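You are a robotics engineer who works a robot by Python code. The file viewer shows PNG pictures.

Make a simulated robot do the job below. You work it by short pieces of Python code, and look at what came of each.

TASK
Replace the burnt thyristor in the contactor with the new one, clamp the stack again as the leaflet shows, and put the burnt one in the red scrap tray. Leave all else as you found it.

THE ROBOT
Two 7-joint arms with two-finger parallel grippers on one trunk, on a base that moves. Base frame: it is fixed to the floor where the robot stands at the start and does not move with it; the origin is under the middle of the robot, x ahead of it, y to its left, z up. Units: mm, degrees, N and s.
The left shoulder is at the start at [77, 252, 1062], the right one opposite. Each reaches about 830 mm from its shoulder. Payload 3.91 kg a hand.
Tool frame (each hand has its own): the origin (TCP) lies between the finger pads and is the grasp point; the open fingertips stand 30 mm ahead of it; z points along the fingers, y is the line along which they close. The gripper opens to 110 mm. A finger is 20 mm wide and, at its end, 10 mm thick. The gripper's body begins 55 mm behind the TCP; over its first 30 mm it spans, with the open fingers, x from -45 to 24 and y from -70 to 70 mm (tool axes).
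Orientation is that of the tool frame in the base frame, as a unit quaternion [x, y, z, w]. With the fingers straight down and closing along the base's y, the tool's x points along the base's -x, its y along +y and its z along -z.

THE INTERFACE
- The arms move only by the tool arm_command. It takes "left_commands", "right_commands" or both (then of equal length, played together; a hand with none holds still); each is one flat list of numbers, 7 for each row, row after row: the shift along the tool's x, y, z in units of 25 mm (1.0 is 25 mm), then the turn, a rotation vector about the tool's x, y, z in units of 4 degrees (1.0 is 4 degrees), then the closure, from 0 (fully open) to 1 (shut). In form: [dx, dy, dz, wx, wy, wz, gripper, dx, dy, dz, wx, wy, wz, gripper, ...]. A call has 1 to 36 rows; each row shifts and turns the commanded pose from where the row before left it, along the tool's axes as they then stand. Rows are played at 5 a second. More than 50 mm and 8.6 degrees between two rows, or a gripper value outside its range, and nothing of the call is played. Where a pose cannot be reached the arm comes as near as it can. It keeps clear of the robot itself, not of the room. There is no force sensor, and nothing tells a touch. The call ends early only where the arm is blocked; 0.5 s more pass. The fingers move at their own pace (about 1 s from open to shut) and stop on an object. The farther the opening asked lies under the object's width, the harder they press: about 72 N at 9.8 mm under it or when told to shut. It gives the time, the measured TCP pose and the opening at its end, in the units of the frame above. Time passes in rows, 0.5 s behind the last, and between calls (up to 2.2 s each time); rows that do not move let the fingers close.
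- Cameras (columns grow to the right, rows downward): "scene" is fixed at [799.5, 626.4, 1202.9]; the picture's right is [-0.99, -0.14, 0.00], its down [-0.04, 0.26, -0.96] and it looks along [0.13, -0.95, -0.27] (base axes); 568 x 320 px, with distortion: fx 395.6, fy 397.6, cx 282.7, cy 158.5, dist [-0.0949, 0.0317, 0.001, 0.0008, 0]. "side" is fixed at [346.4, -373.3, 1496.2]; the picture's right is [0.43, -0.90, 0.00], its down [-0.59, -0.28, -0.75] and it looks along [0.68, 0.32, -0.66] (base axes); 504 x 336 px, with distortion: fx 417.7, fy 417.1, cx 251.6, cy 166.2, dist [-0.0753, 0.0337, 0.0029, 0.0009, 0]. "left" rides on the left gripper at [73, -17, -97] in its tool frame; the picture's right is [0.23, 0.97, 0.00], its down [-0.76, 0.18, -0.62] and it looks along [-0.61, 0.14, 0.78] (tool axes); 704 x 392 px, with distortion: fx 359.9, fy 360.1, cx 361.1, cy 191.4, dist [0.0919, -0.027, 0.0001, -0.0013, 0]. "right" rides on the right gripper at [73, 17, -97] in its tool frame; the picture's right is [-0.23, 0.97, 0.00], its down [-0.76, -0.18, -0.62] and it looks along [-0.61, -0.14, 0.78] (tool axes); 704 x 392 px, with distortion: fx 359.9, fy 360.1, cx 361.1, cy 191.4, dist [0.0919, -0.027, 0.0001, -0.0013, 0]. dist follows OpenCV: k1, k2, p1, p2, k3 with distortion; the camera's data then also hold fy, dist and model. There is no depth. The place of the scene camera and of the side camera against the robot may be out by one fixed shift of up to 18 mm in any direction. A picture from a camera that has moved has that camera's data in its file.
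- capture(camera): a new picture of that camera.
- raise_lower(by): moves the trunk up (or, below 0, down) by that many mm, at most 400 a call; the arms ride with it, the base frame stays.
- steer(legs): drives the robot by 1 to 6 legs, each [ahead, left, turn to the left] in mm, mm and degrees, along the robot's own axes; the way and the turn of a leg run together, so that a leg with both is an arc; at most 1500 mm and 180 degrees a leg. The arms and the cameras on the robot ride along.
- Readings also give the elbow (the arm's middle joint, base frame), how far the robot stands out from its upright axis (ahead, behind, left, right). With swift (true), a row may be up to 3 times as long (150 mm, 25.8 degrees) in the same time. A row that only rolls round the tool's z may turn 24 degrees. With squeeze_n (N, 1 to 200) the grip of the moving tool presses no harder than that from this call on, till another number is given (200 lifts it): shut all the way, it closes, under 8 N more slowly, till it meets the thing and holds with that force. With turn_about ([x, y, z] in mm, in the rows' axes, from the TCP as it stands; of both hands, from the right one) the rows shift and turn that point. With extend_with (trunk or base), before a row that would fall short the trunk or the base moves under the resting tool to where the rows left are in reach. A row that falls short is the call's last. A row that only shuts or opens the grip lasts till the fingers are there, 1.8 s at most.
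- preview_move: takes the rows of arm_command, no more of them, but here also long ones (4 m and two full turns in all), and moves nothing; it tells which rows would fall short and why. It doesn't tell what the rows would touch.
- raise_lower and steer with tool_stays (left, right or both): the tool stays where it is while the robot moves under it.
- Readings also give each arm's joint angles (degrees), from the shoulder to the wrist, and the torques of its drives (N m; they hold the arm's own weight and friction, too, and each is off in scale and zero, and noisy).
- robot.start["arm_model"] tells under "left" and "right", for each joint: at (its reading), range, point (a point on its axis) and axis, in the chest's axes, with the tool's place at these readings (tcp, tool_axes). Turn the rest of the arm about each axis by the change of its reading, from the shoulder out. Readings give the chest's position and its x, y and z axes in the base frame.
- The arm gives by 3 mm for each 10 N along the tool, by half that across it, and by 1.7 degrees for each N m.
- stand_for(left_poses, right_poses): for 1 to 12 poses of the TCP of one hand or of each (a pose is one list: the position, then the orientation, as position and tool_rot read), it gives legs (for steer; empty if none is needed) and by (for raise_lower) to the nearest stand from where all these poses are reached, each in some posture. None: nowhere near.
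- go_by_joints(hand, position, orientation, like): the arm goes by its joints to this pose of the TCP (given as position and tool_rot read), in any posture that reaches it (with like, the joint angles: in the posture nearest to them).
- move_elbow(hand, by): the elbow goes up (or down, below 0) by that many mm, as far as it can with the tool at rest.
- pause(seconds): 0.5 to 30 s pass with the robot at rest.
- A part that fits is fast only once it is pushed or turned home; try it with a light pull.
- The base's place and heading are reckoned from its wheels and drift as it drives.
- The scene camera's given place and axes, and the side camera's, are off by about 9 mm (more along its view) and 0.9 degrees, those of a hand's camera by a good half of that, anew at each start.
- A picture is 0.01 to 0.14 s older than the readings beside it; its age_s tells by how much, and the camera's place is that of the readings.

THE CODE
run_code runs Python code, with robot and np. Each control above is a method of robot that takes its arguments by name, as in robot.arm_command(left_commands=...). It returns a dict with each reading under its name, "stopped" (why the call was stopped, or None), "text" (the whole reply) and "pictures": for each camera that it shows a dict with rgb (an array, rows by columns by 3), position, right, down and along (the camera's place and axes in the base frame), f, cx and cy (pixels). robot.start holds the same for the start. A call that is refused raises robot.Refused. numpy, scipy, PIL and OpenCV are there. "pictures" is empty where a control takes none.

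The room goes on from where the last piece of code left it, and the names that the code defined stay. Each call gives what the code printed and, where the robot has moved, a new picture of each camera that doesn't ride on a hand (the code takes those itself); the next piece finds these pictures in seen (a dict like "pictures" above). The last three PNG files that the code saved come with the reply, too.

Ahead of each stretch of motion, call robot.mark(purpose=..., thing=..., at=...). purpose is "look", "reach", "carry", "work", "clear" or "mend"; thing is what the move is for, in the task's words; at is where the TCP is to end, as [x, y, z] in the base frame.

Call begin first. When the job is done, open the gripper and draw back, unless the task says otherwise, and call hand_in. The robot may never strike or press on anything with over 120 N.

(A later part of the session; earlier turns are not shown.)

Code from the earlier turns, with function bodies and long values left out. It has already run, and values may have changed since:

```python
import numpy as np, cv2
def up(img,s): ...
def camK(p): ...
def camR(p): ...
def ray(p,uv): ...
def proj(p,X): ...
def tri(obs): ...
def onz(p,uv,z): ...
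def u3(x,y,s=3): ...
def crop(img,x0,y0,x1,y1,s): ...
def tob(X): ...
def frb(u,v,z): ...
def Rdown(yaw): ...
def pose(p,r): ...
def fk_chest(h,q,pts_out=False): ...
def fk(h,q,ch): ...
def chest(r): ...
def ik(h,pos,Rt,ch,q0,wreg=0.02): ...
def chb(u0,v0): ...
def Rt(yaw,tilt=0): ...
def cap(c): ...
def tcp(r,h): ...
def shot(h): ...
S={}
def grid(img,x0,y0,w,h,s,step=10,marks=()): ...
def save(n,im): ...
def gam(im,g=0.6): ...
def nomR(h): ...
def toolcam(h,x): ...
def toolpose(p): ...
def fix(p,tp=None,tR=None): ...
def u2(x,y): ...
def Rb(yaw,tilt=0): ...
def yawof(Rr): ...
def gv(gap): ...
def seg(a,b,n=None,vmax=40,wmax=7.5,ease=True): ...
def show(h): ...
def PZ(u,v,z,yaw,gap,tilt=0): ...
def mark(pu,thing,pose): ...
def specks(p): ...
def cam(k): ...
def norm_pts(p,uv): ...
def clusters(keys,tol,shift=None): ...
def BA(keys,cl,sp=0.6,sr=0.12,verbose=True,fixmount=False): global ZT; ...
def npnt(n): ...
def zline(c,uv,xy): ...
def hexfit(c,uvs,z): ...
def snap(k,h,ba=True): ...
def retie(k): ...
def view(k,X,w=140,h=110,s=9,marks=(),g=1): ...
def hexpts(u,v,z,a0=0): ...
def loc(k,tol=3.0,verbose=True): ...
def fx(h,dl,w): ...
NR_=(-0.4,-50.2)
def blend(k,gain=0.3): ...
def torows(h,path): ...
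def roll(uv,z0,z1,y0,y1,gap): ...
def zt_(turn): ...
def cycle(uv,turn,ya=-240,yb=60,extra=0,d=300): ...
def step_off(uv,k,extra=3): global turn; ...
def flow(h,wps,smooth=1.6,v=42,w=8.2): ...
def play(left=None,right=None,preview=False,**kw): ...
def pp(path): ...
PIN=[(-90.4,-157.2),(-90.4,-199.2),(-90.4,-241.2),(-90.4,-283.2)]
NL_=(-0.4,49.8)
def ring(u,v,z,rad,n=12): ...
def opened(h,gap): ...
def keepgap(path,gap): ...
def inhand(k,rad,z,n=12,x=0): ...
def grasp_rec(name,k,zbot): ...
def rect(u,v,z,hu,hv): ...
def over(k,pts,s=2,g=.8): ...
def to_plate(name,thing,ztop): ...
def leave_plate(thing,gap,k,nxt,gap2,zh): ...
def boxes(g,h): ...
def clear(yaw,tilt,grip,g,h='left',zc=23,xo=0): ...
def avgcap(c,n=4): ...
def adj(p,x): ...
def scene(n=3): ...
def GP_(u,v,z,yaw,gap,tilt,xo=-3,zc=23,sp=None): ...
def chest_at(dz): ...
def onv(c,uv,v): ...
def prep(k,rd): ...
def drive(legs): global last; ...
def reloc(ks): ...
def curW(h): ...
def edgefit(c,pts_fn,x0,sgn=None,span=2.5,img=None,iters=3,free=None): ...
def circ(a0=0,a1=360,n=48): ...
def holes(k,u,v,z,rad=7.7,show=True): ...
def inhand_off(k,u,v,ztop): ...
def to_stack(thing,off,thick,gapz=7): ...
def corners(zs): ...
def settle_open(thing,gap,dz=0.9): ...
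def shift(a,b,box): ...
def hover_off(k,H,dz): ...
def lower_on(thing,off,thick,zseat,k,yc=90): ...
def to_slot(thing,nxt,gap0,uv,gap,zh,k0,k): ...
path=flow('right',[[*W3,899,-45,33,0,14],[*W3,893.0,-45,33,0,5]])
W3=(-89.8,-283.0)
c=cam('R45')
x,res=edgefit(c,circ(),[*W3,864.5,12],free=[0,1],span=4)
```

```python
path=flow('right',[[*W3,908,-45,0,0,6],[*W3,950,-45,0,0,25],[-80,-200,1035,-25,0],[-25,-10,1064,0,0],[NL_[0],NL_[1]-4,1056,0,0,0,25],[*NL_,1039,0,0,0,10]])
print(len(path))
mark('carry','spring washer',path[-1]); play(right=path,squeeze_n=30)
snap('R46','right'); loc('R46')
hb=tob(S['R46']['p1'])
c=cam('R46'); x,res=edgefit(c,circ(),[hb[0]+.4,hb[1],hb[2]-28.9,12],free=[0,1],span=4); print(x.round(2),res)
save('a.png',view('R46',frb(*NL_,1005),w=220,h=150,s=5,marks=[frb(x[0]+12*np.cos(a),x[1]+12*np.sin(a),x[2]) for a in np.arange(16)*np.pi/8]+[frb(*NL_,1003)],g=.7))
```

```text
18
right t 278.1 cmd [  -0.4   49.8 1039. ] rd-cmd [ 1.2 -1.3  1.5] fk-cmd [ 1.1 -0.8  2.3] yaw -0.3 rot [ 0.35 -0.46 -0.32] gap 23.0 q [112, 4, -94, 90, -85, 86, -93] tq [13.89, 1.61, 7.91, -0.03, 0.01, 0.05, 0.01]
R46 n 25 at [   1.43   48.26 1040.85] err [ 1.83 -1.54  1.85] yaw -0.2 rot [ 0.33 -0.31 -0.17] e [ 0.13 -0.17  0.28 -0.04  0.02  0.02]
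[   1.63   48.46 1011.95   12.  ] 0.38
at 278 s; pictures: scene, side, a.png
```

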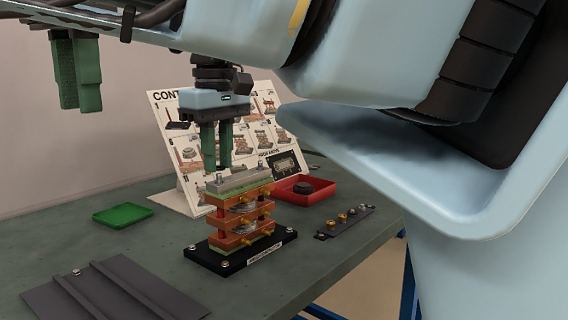

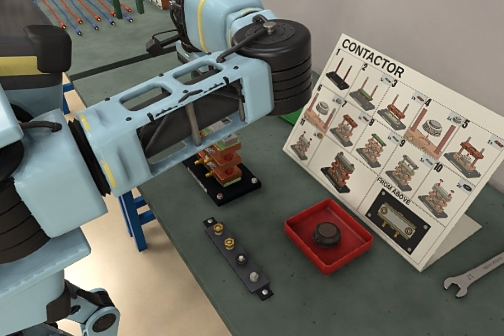

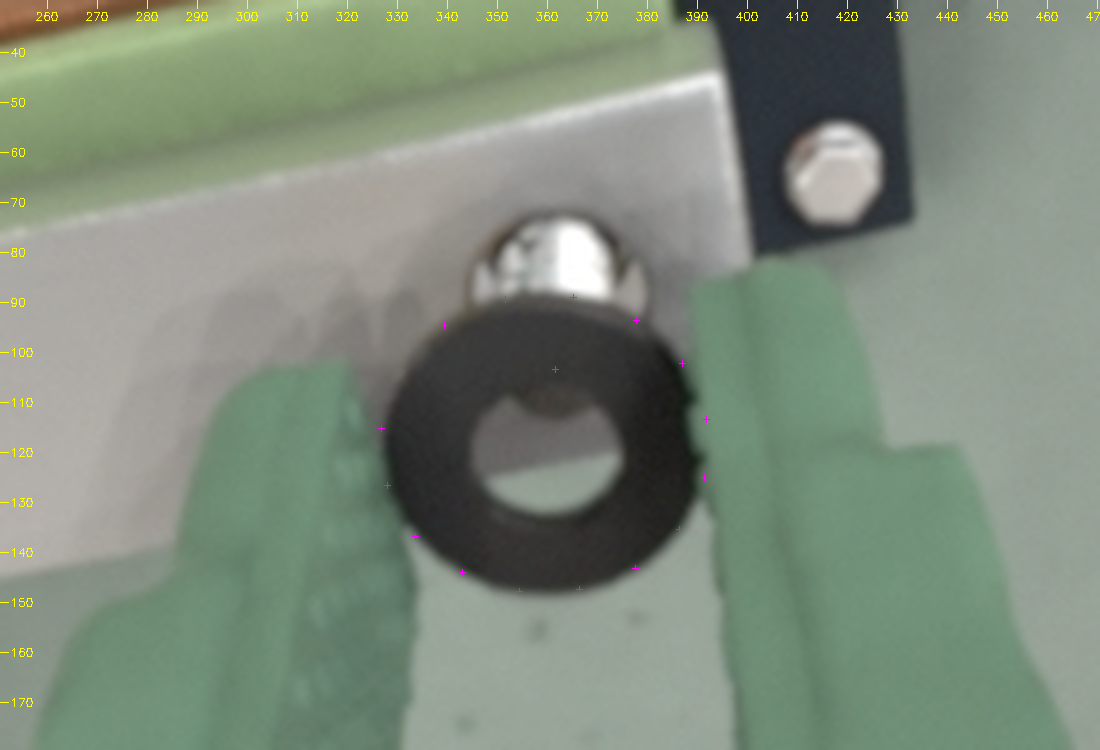

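```python
blend('R46',0.8)
T=(NL_[0]-0.2,NL_[1]-0.2)
path=flow('right',[[*T,1035.2,0,0,0,4]])
play(right=path)
snap('R47','right'); loc('R47')
c=cam('R47'); hb=tob(S['R47']['p1'])
save('a.png',view('R47',frb(*NL_,1003),w=110,h=90,s=10,marks=[frb(NL_[0]+4*np.cos(a),NL_[1]+4*np.sin(a),1003) for a in np.arange(12)*np.pi/6]+[frb(*NL_,1003)],g=.7))
```

```text
right t 279.2 cmd [  -0.6   49.6 1035.2] rd-cmd [ 1.  -0.4 -0.1] fk-cmd [0.3 1.  1.8] yaw -0.2 rot [-0.3   0.21 -0.21] gap 23.0 q [111, 4, -94, 89, -85, 87, -93] tq [13.74, 1.44, 7.64, -0.03, -0.02, 0.06, 0.0]
R47 n 24 at [   0.38   49.98 1036.13] err [0.98 0.38 0.93] yaw -0.2 rot [-0.25  0.16 -0.18] e [ 0.17  0.03 -0.25  0.01 -0.03 -0.02]
at 279 s; pictures: scene, side, a.png
```

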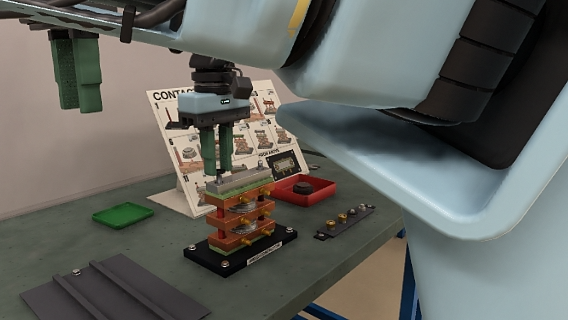

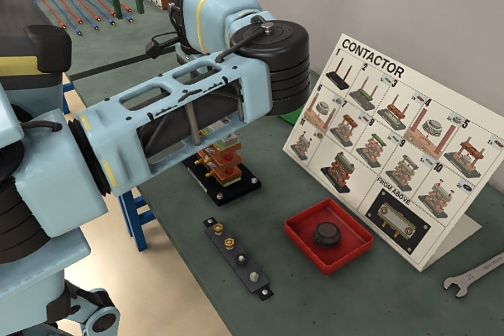

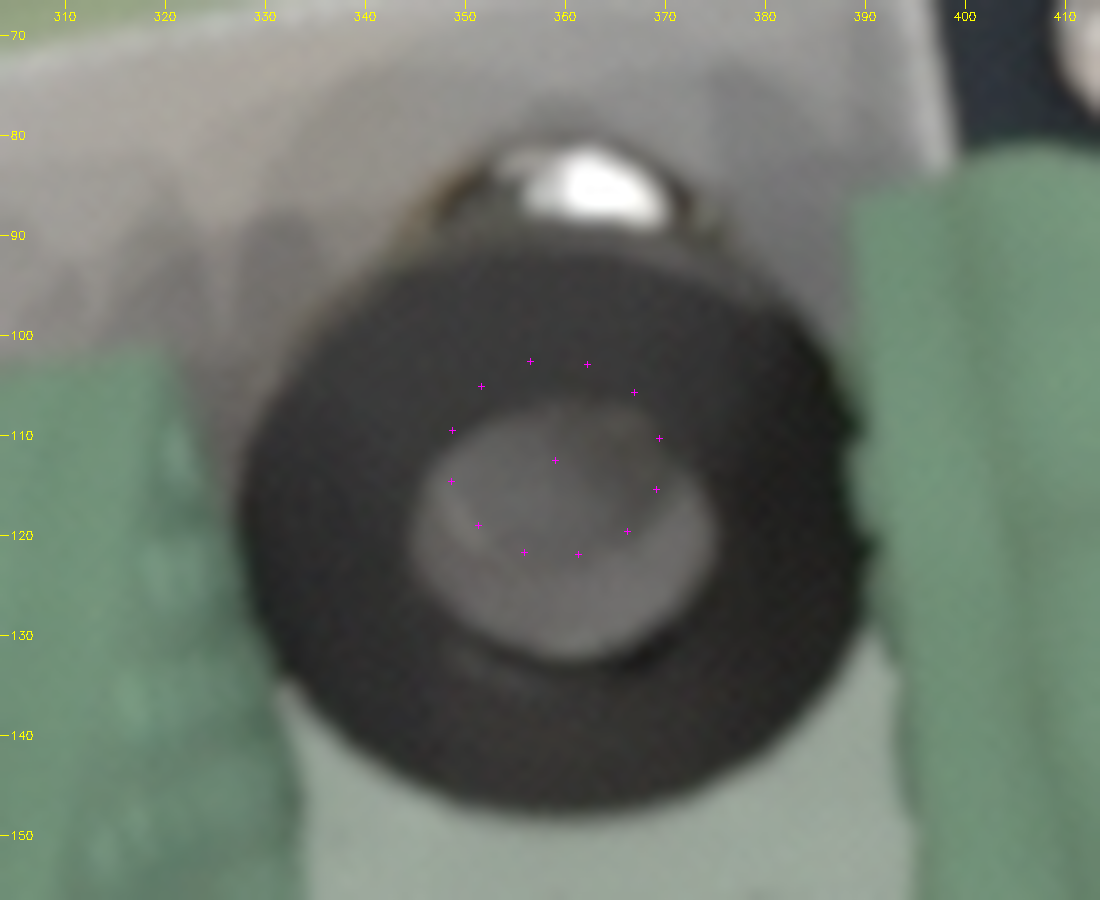

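```python
blend('R47',0.7)
path=flow('right',[[*T,1029,0,0,0,2.5],[*T,1019.2,0,0,0,4]])
mark('carry','spring washer',path[-1]); play(right=path)
snap('R48','right'); loc('R48')
c=cam('R48'); hb=tob(S['R48']['p1'])
save('a.png',view('R48',frb(*NL_,992),w=160,h=120,s=7,marks=[frb(NL_[0]+12*np.cos(a),NL_[1]+12*np.sin(a),990.5) for a in np.arange(12)*np.pi/6]+[frb(*NL_,1003)],g=.7))
sc=scene(4); save('b.png',up(gam(sc['rgb'][150:210,190:280],.8),10))
```

```text
right t 280.8 cmd [  -0.6   49.6 1019.2] rd-cmd [-0.5  0.7 -0.2] fk-cmd [ 0.1 -0.1  0.4] yaw -0.2 rot [ 0.17  0.19 -0.21] gap 23.0 q [110, 4, -95, 89, -87, 85, -92] tq [13.65, 1.35, 7.8, 0.01, 0.05, 0.04, -0.05]
R48 n 20 at [  -0.4    49.75 1019.34] err [0.2  0.15 0.14] yaw -0.2 rot [ 0.17  0.22 -0.17] e [ 0.03 -0.42  0.01 -0.05  0.03  0.04]
at 281 s; pictures: scene, side, a.png, b.png
```

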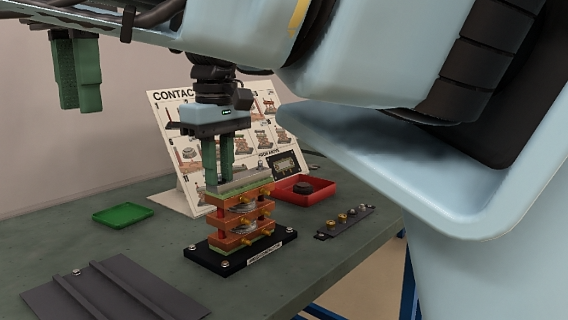

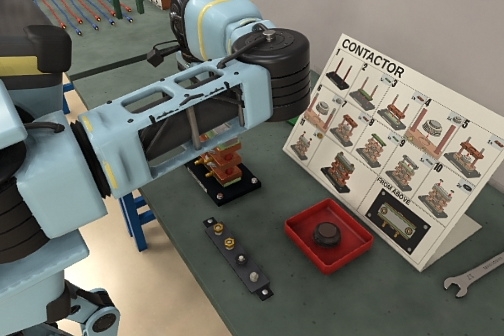

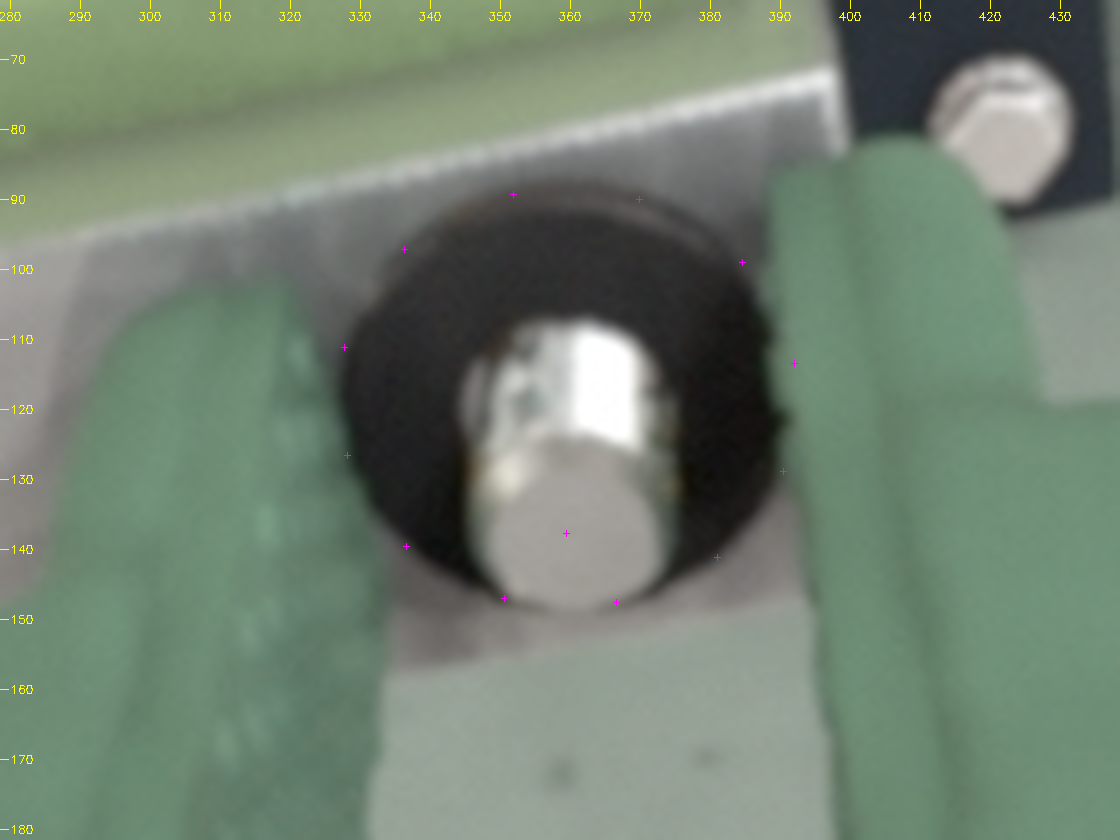

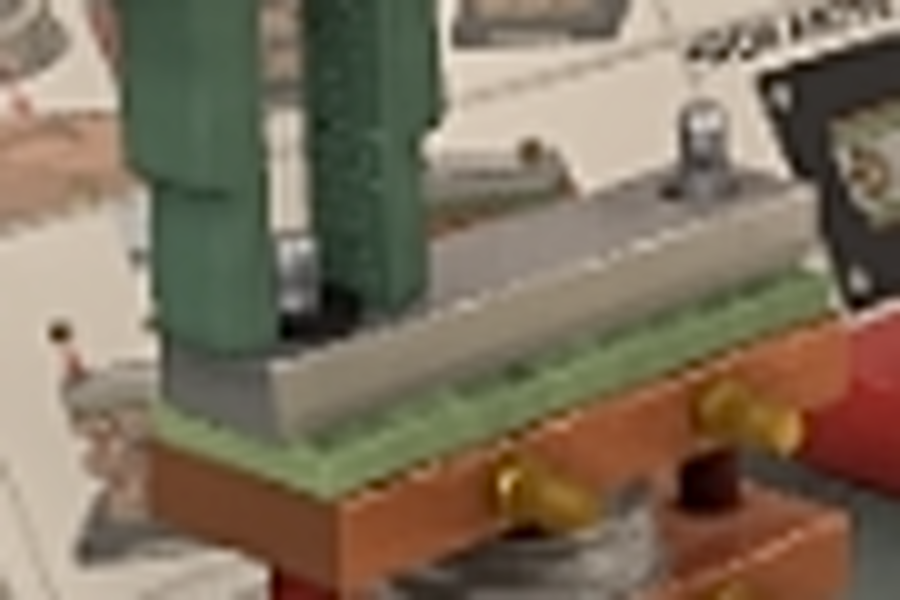

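```python
path=keepgap(flow('right',[[*T,1036,0,33,0,12],[T[0],T[1]-5,1058,0,33,0,25],[-25,-30,1062,0,33],[-80,-190,1020,-28,33],[*PIN[2],950,-45,33],[*PIN[2],915,-45,33,0,20]]),33)
mark('clear','spring washer',path[3]); play(right=opened('right',33),quiet=True)
mark('reach','second spring washer',path[-1]); play(right=path)
snap('R49','right'); loc('R49')
c=cam('R49'); x,res=edgefit(c,circ(),[*PIN[2],864.5,12],free=[0,1],span=4); print(x.round(2),res)
save('a.png',view('R49',frb(*PIN[2],864),w=160,h=120,s=7,marks=[frb(x[0]+x[3]*np.cos(a),x[1]+x[3]*np.sin(a),x[2]) for a in np.arange(16)*np.pi/8]+[frb(*PIN[2],870)],g=.6))
sc=scene(4); save('b.png',up(gam(sc['rgb'][150:210,190:280],.8),10))
```

```text
right t 284.9 cmd [ -90.4 -241.2  915. ] rd-cmd [ 0.5 -0.5 -1.1] fk-cmd [-1.  -0.8 -1.3] yaw -44.7 rot [ 0.18 -0.14  0.27] gap 33.0 q [99, 57, -107, 133, -109, 76, -54] tq [9.45, 1.0, 6.14, 2.62, 0.0, 0.01, -0.05]
R49 n 12 at [ -90.7 -241.5  913.9] err [-0.3 -0.3 -1.1] yaw -44.7 rot [ 0.14 -0.08  0.3 ] e [-0.15  0.15  0.32 -0.01  0.03  0.01]
[ -89.92 -241.23  864.5    12.  ] 0.76
at 285 s; pictures: scene, side, a.png, b.png
```

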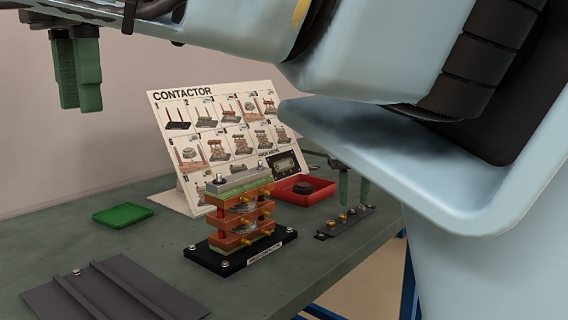

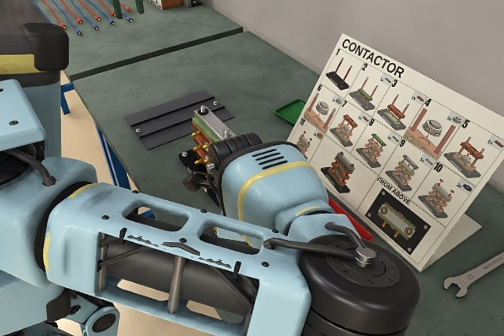

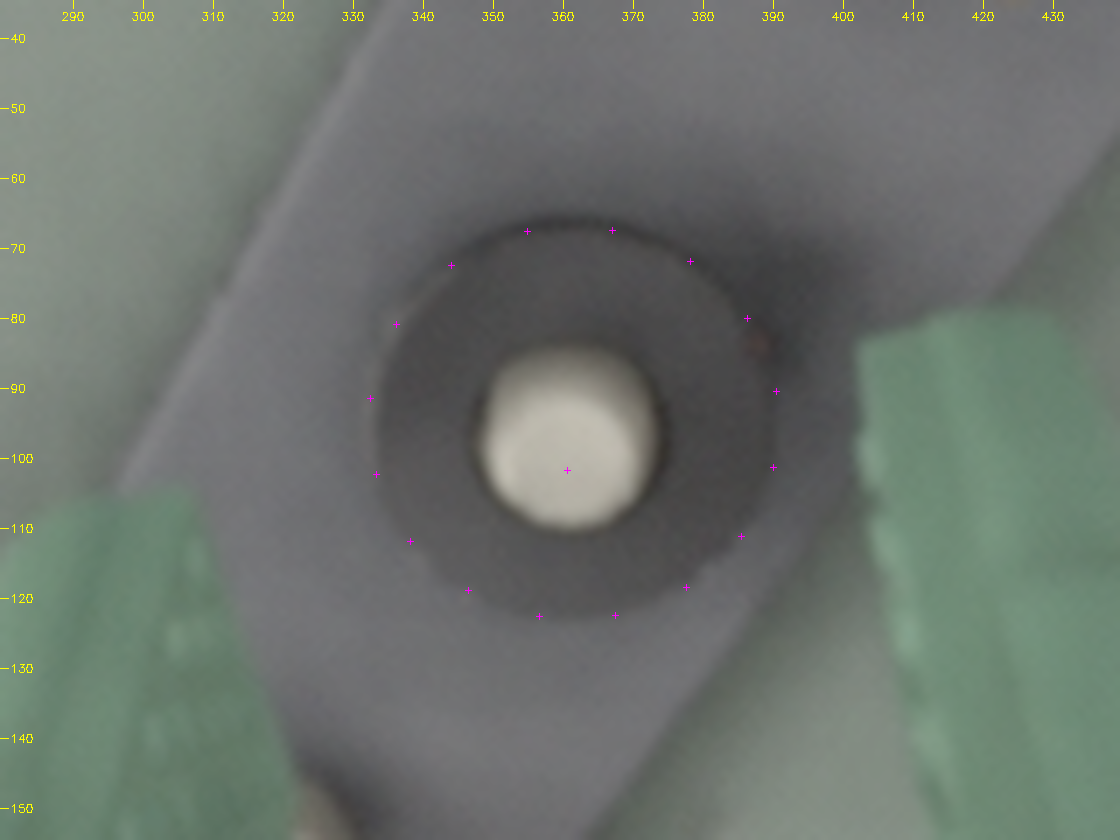

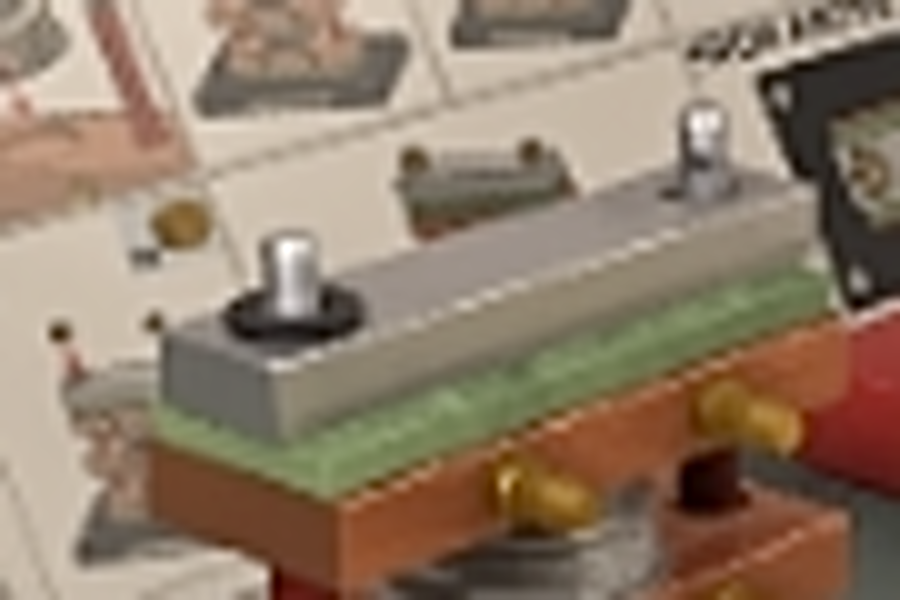

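```python
blend('R49',0.6)
W2=(-90.1,-241.1)
path=flow('right',[[*W2,898,-45,33,0,10],[*W2,892.9,-45,33,0,4]])
mark('reach','second spring washer',path[-1]); play(right=path,squeeze_n=30)
snap('R50','right'); loc('R50')
e=tob(S['R50']['p1'])-np.array([*W2,892.9])
if np.hypot(*e[:2])<1.2 and -1<e[2]<0.7:
    play(right=opened('right',0),squeeze_n=30)
else:
    blend('R50',0.7); play(right=[PZ(*W2,892.9,-45,33),PZ(*W2,892.9,-45,0)],squeeze_n=30)
snap('R51','right'); loc('R51')
c=cam('R51'); x,res=edgefit(c,circ(),[*W2,864.5,12],free=[0,1],span=4); print(x.round(2),res)
save('a.png',view('R51',frb(*PIN[2],864),w=220,h=150,s=5,marks=inhand('R51',12,29.2,16)+[frb(*PIN[2],870)],g=.6))
```

```text
right t 286.3 cmd [ -90.1 -241.1  892.9] rd-cmd [-1.3  0.5 -0.6] fk-cmd [-1.1 -0.3 -0.2] yaw -45.3 rot [ 0.09 -0.07 -0.3 ] gap 33.0 q [96, 56, -108, 131, -112, 74, -54] tq [9.49, 1.64, 6.34, 2.98, -0.03, 0.24, 0.03]
R50 n 8 at [ -90.61 -240.67  892.94] err [-0.51  0.43  0.04] yaw -45.2 rot [ 0.12 -0.05 -0.21] e [ 0.33 -0.35  0.19 -0.01  0.01  0.01]
right t 287.4 cmd [ -90.1 -241.1  892.9] rd-cmd [-1.3  0.4 -0.7] fk-cmd [-0.9 -0.3 -0.3] yaw -45.3 rot [ 0.09 -0.07 -0.3 ] gap 22.4 q [96, 56, -108, 131, -112, 74, -54] tq [9.76, 1.91, 6.14, 3.52, 0.04, 0.11, -0.03]
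R51 n 8 at [ -90.59 -240.6   892.86] err [-0.49  0.5  -0.04] yaw -45.2 rot [ 0.1  -0.08 -0.19] e [ 0.33 -0.2   0.21 -0.   -0.   -0.01]
[ -89.8  -241.35  864.5    12.  ] 0.35
at 287 s; pictures: scene, side, a.png
```

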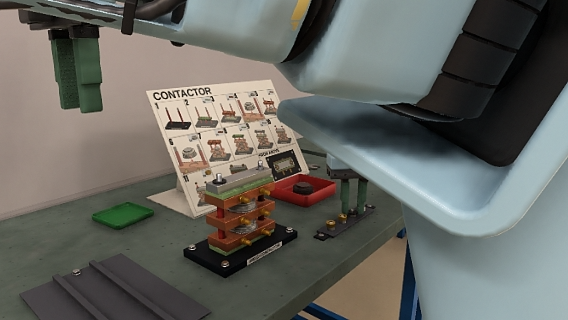

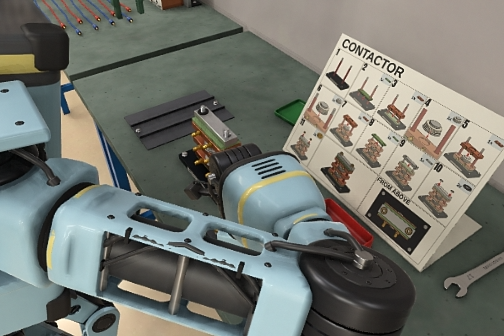

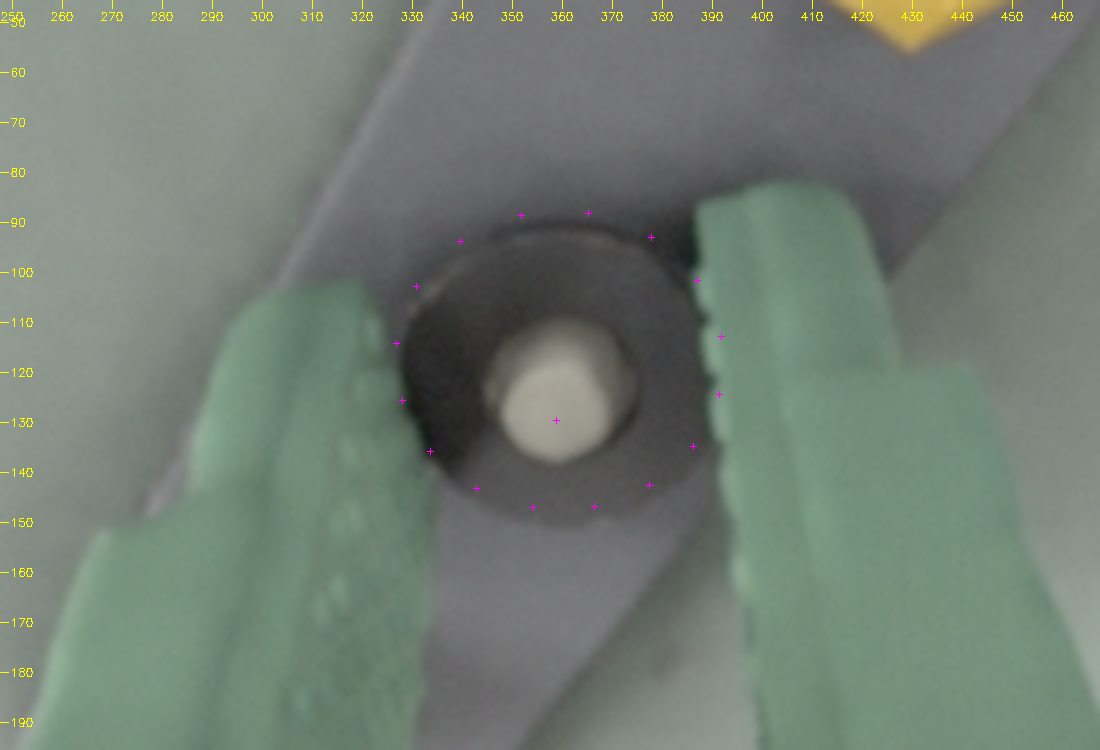

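```python
T=(NR_[0]-1.0,NR_[1]-0.1)
path=flow('right',[[*W2,908,-45,0,0,6],[*W2,950,-45,0,0,25],[-75,-185,1030,-25,0],[-15,-75,1060,0,0],[T[0],T[1]-3,1052,0,0,0,22],[*T,1037,0,0,0,8]])
print(len(path))
mark('carry','second spring washer',path[-1]); play(right=path,squeeze_n=30)
snap('R52','right'); loc('R52')
hb=tob(S['R52']['p1'])
c=cam('R52'); x,res=edgefit(c,circ(),[hb[0]+1,hb[1],hb[2]-28.4,12],free=[0,1],span=4); print(x.round(2),res, x[:2]-hb[:2])
save('a.png',view('R52',frb(*NR_,1005),w=160,h=120,s=7,marks=[frb(x[0]+12*np.cos(a),x[1]+12*np.sin(a),x[2]) for a in np.arange(16)*np.pi/8]+[frb(*NR_,1003)]+[frb(NR_[0]+4*np.cos(a),NR_[1]+4*np.sin(a),1003) for a in np.arange(12)*np.pi/6],g=.7))
```

```text
15
right t 290.7 cmd [  -1.4  -50.3 1037. ] rd-cmd [ 1.1  0.5 -1.9] fk-cmd [-0.5  0.1 -0.2] yaw 0.0 rot [-0.16  0.28  0.04] gap 22.4 q [112, 20, -95, 105, -86, 86, -94] tq [13.74, 0.43, 7.85, -0.05, -0.02, 0.1, 0.01]
R52 n 25 at [  -0.79  -49.35 1036.52] err [ 0.61  0.95 -0.48] yaw 0.0 rot [-0.15  0.24  0.01] e [ 0.14  0.22  0.06  0.02 -0.01 -0.06]
[  -0.1   -49.49 1008.12   12.  ] 0.55 [ 0.69122905 -0.13352673]
at 291 s; pictures: scene, side, a.png
```

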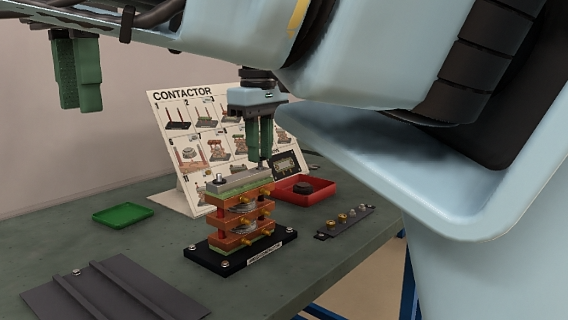

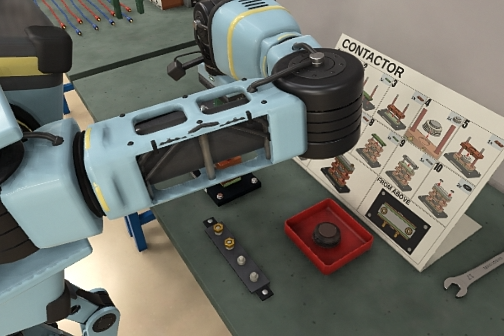

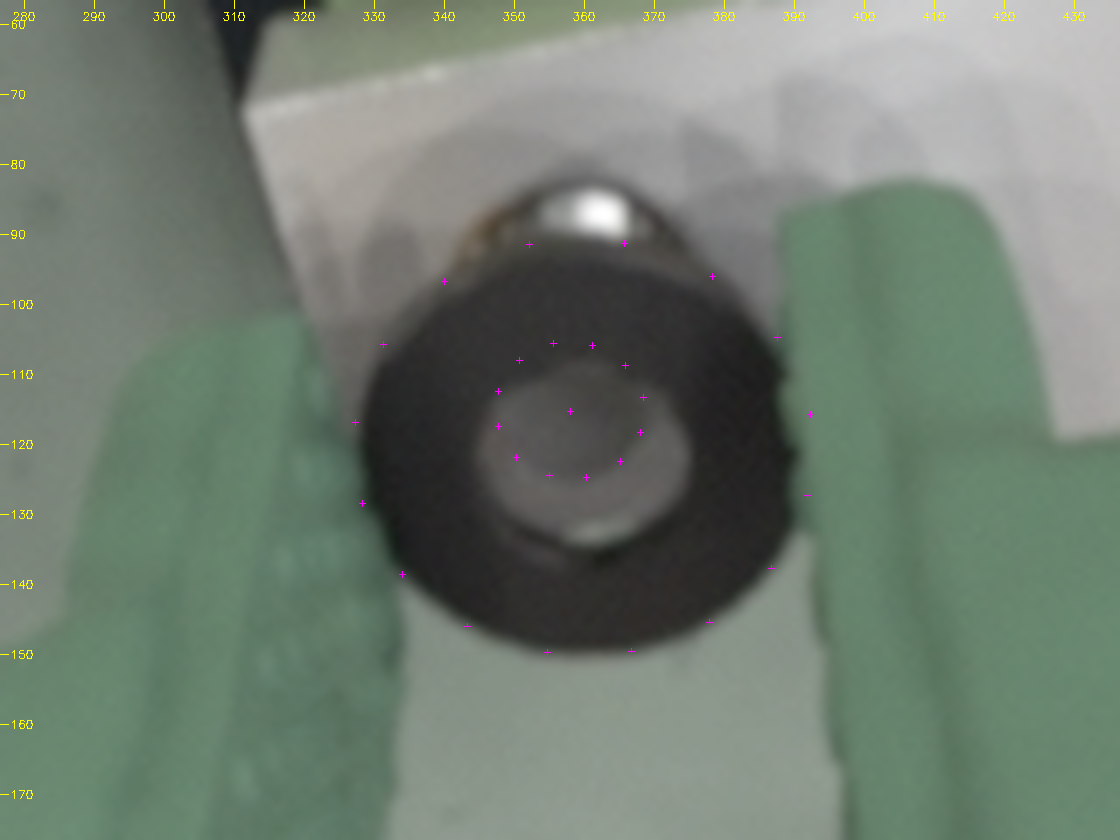

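```python
blend('R52',0.7)
T=(NR_[0]-0.8,NR_[1]+0.0)
path=flow('right',[[*T,1034.5,0,0,0,2],[*T,1029,0,0,0,2.5],[*T,1018.9,0,0,0,4]])
mark('carry','second spring washer',path[-1]); play(right=path)
snap('R53','right'); loc('R53')
save('a.png',view('R53',frb(*NR_,992),w=160,h=120,s=7,marks=[frb(NR_[0]+12*np.cos(a),NR_[1]+12*np.sin(a),990.5) for a in np.arange(12)*np.pi/6]+[frb(*NR_,1003)],g=.7))
sc=scene(4); save('b.png',up(gam(sc['rgb'][150:210,190:280],.8),10))
```

```text
right t 292.6 cmd [  -1.2  -50.2 1018.9] rd-cmd [0.1 0.3 1.1] fk-cmd [-0.5 -1.5  0.6] yaw -0.1 rot [ 0.52 -0.27 -0.07] gap 22.4 q [110, 21, -96, 105, -88, 84, -94] tq [13.57, -0.01, 7.79, -0.22, 0.0, 0.11, -0.02]
R53 n 25 at [  -0.89  -50.94 1019.46] err [ 0.31 -0.74  0.56] yaw 0.0 rot [ 0.47 -0.21  0.01] e [ 0.2  -0.01 -0.57  0.    0.02  0.01]
at 293 s; pictures: scene, side, a.png, b.png
```

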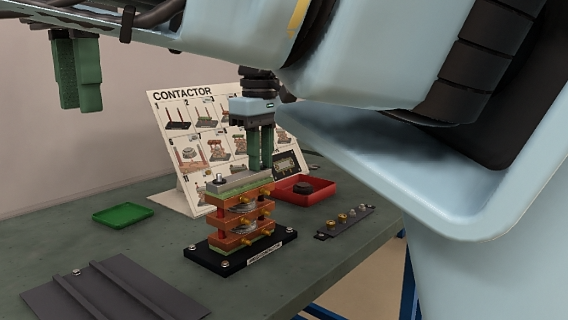

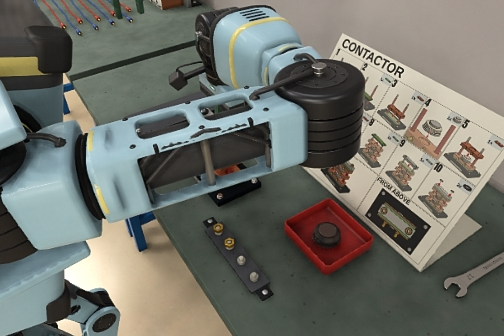

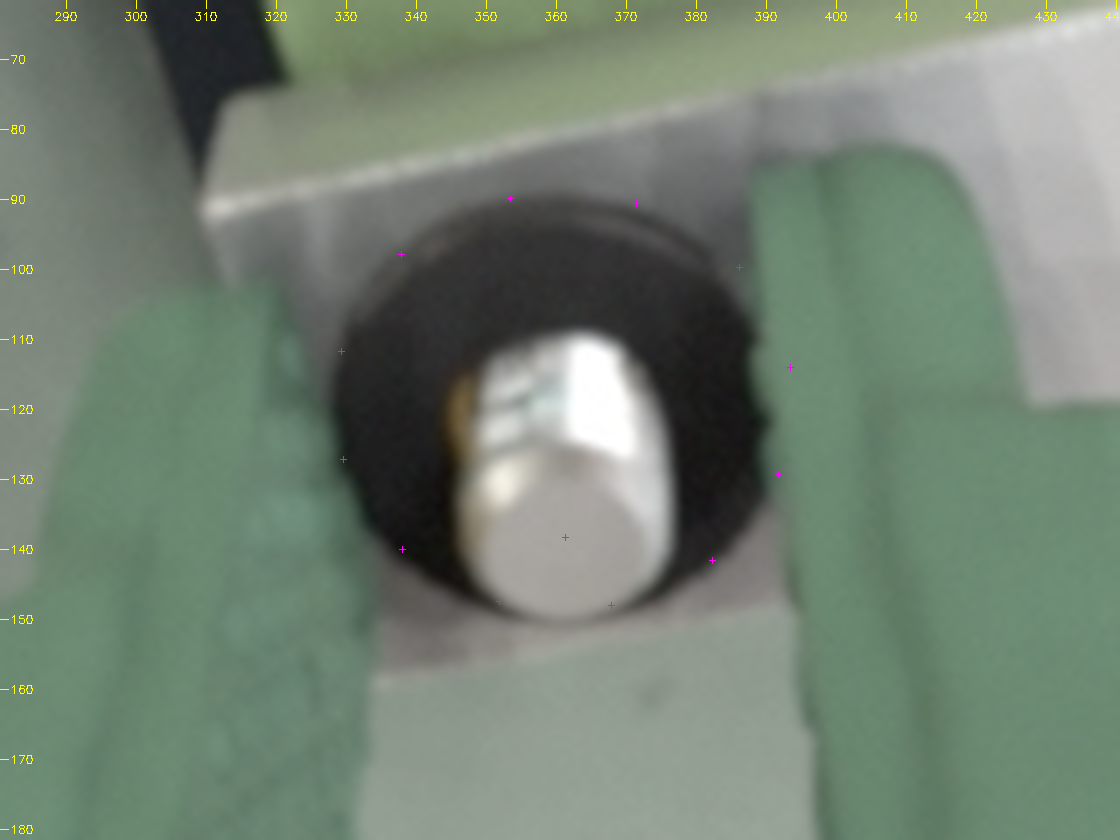

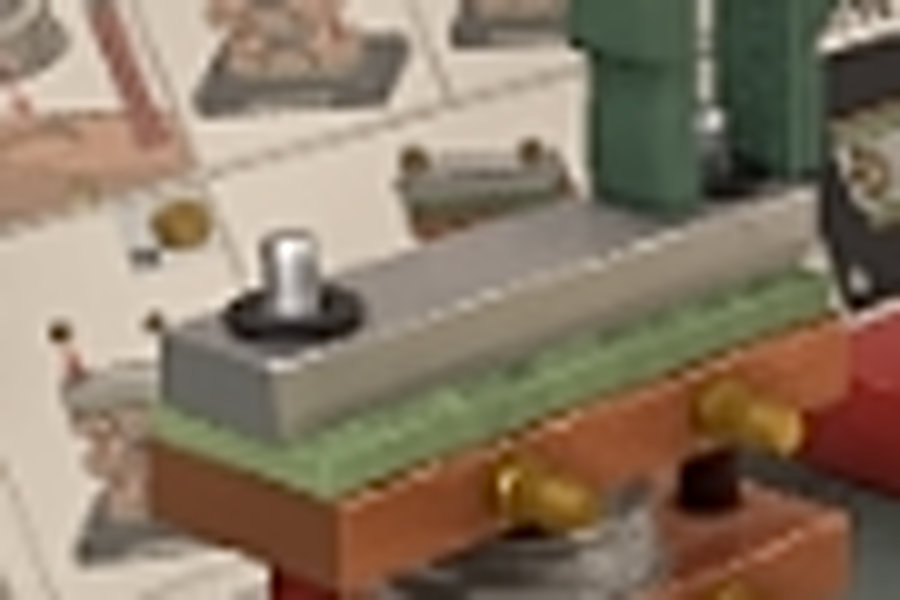

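```python
path=keepgap(flow('right',[[*T,1036,0,31,0,12],[T[0]-2,T[1]-4,1054,0,31,0,25],[-60,-115,1040,0,28],[*PIN[0],965,0,28],[*PIN[0],917,0,28,0,20]]),31)
mark('clear','second spring washer',path[3]); play(right=opened('right',31),quiet=True)
mark('reach','nut',path[-1]); play(right=path)
snap('R54','right'); loc('R54')
save('a.png',view('R54',frb(*PIN[0],868),w=160,h=120,s=7,marks=list(hexpts(*PIN[0],870,0)),g=.8))
sc=scene(4); save('b.png',up(gam(sc['rgb'][150:210,190:280],.8),10))
sd=np.mean([robot.capture(camera='side')['pictures']['side']['rgb'].astype(float) for i in range(6)],0).astype(np.uint8)
save('c.png',up(sd[25:280,275:504],5))
```

```text
right t 295.7 cmd [ -90.4 -157.2  917. ] rd-cmd [-0.5 -0.8 -0.7] fk-cmd [-0.7 -0.7 -0.5] yaw -0.1 rot [ 0.41 -0.24 -0.07] gap 30.6 q [101, 40, -107, 129, -107, 77, -86] tq [11.51, 0.68, 6.36, 3.03, 0.1, 0.09, 0.03]
R54 n 16 at [ -90.12 -157.4   916.44] err [ 0.28 -0.2  -0.56] yaw 0.0 rot [ 0.39 -0.23  0.03] e [ 0.5   0.    0.09 -0.02 -0.02 -0.  ]
at 296 s; pictures: scene, side, a.png, b.png, c.png
```

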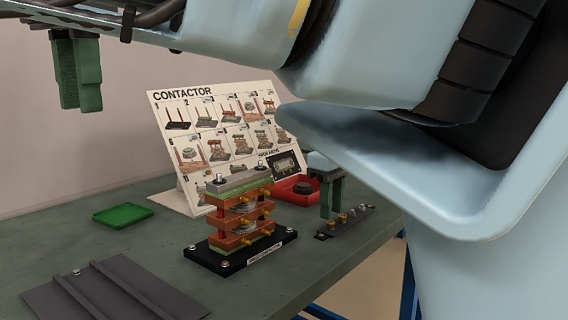

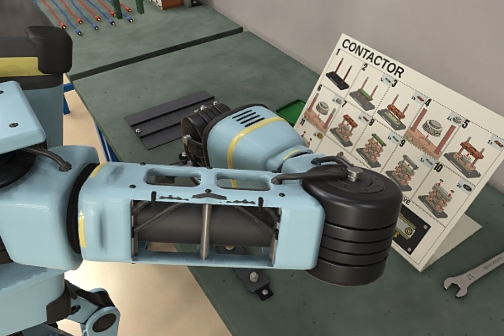

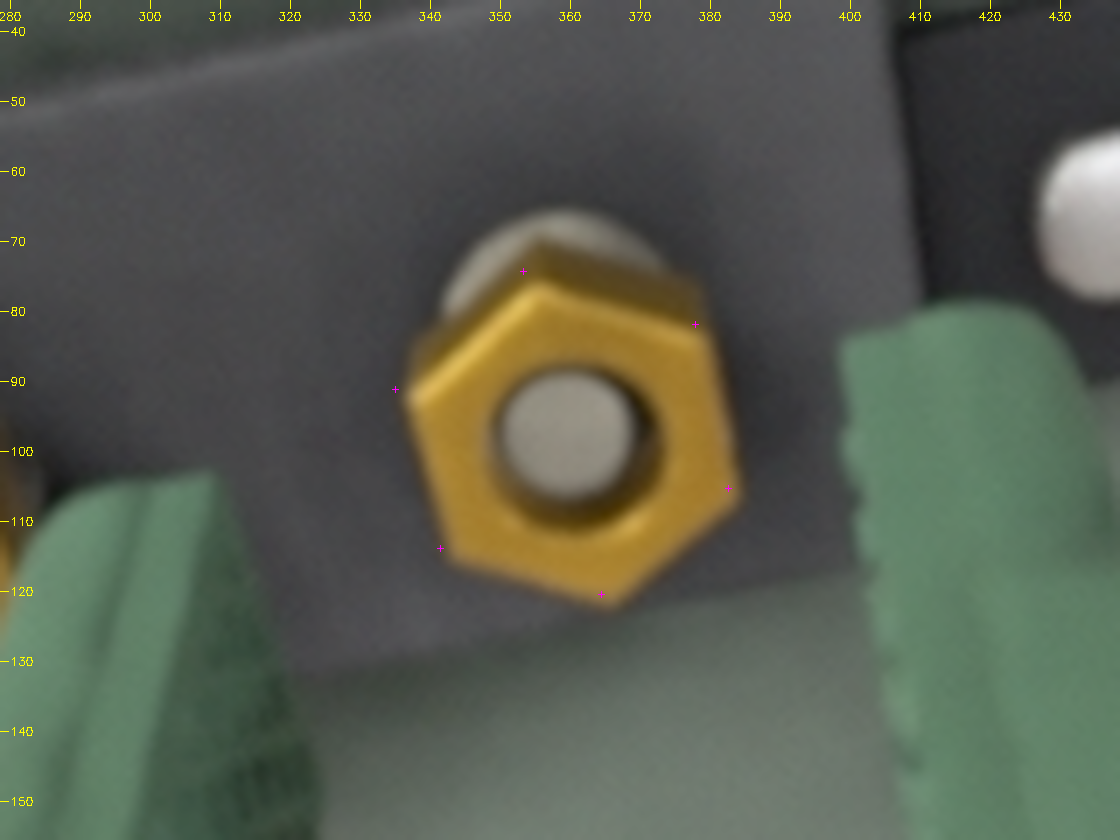

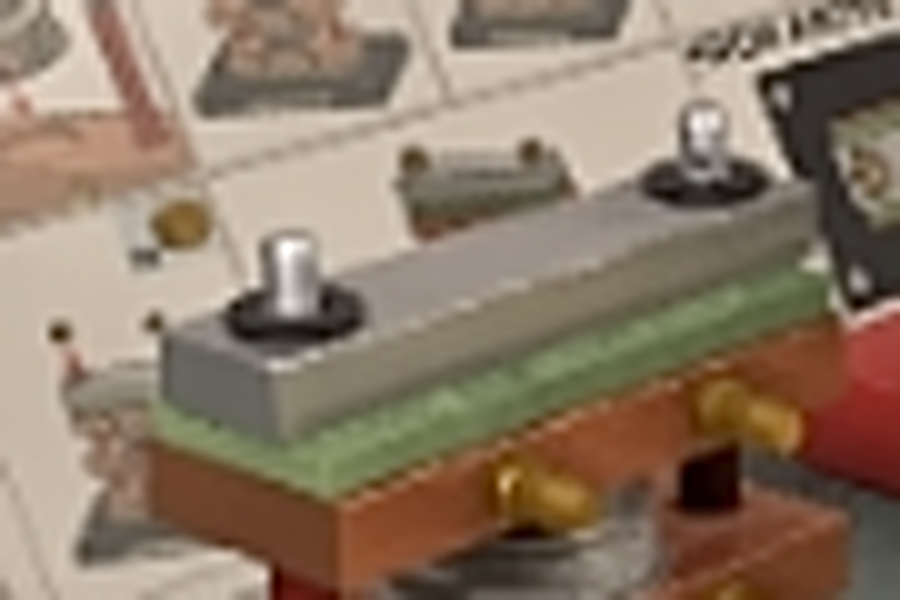

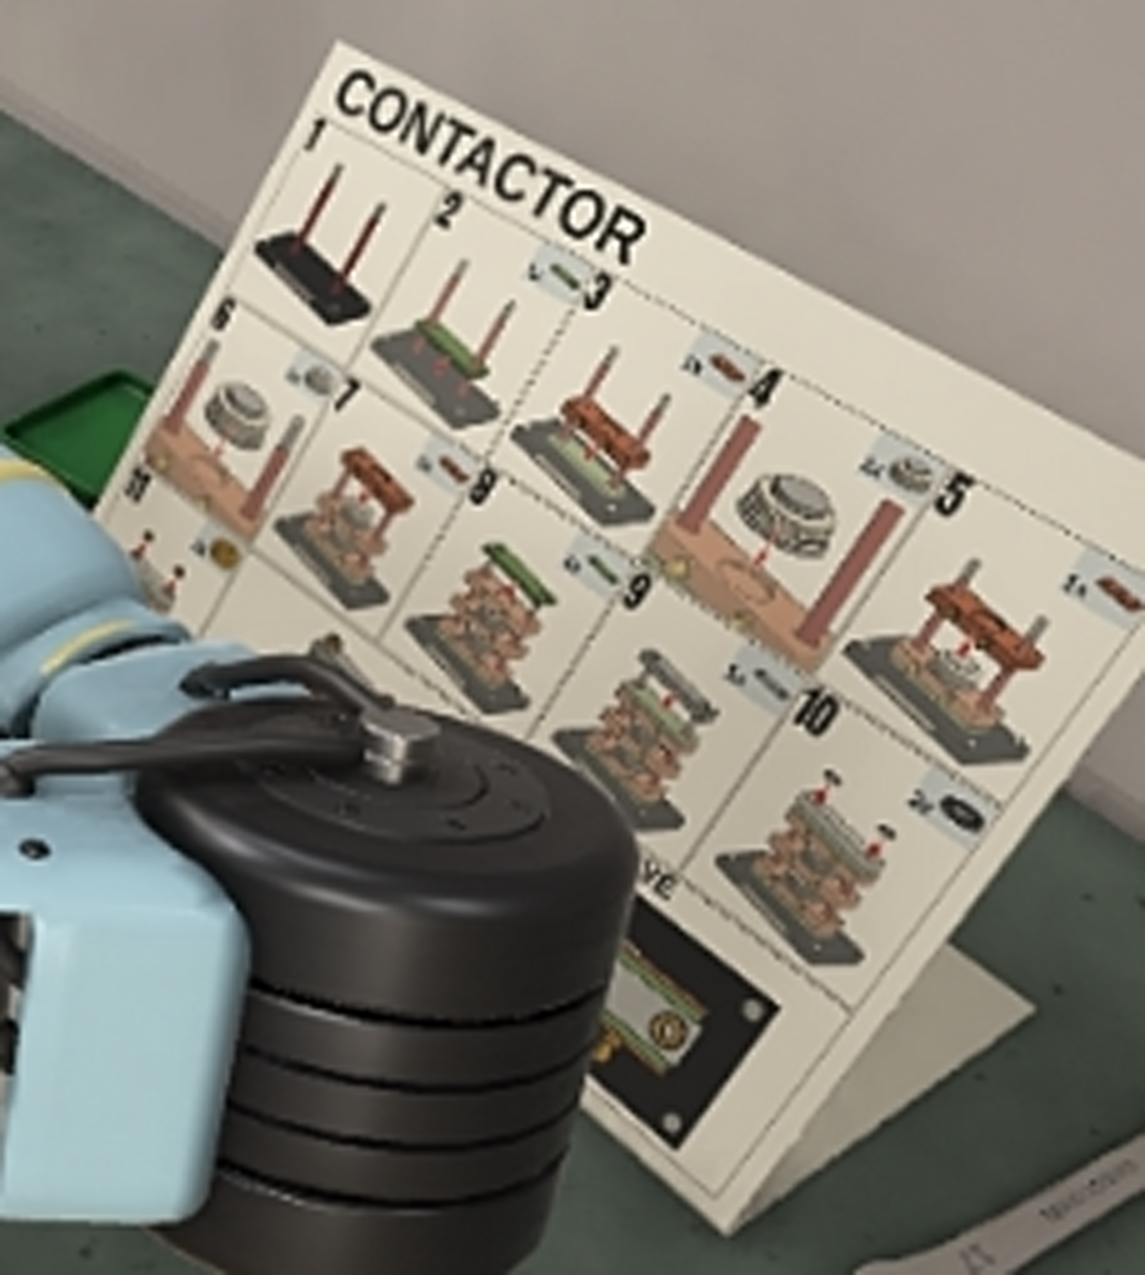

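```python
c=cam('R54')
m,rr,a=hexfit(c,[(355.5,75.8),(379.5,83.5),(384.5,107),(366,122.5),(342.5,115.5),(336.5,92.5)],870); print(m,rr,a)
blend('R54',0.6)
N0=(m[0]-0.1,m[1]-0.2)
path=flow('right',[[*N0,900,0,30.6,0,10],[*N0,894.6,0,30.6,0,4]])
mark('reach','nut',path[-1]); play(right=path,squeeze_n=200)
snap('R55','right'); loc('R55')
e=tob(S['R55']['p1'])-np.array([*N0,894.6])
if np.hypot(*e[:2])<0.9 and -1<e[2]<0.8:
    play(right=opened('right',0),squeeze_n=200)
else:
    blend('R55',0.7); play(right=[PZ(*N0,894.6,0,30.6),PZ(*N0,894.6,0,0)],squeeze_n=200)
snap('R56','right'); loc('R56')
hb=tob(S['R56']['p1'])
save('a.png',view('R56',frb(*PIN[0],868),w=110,h=90,s=10,marks=list(hexpts(hb[0],hb[1],870,0)),g=.8))
```

```text
[ -89.55 -156.72] [10.1 10.  10.2 10.3 10.2 10.2] -0.4
right t 297.0 cmd [ -89.6 -156.9  894.6] rd-cmd [-0.9 -0.5  0.3] fk-cmd [-0.8 -0.7  0.4] yaw -0.1 rot [-0.1  -0.33 -0.07] gap 30.6 q [99, 39, -108, 128, -110, 76, -86] tq [10.99, 0.29, 6.39, 2.93, -0.02, 0.11, -0.03]
R55 n 9 at [ -89.55 -156.78  894.88] err [0.1  0.14 0.28] yaw 0.0 rot [-0.08 -0.29  0.02] e [ 0.38 -0.05 -0.05  0.02  0.    0.01]
right t 297.8 cmd [ -89.6 -156.9  894.6] rd-cmd [-0.9 -0.3  0.3] fk-cmd [-0.4 -0.4  0.4] yaw -0.1 rot [-0.16  0.28 -0.07] gap 15.8 q [99, 39, -108, 127, -109, 76, -86] tq [11.51, 1.29, 6.46, 2.94, 0.03, 0.1, -0.03]
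R56 n 13 at [ -89.42 -156.57  894.77] err [0.23 0.35 0.17] yaw 0.0 rot [-0.18  0.23  0.04] e [ 0.32 -0.04  0.08  0.01  0.   -0.  ]
at 298 s; pictures: scene, side, a.png
```

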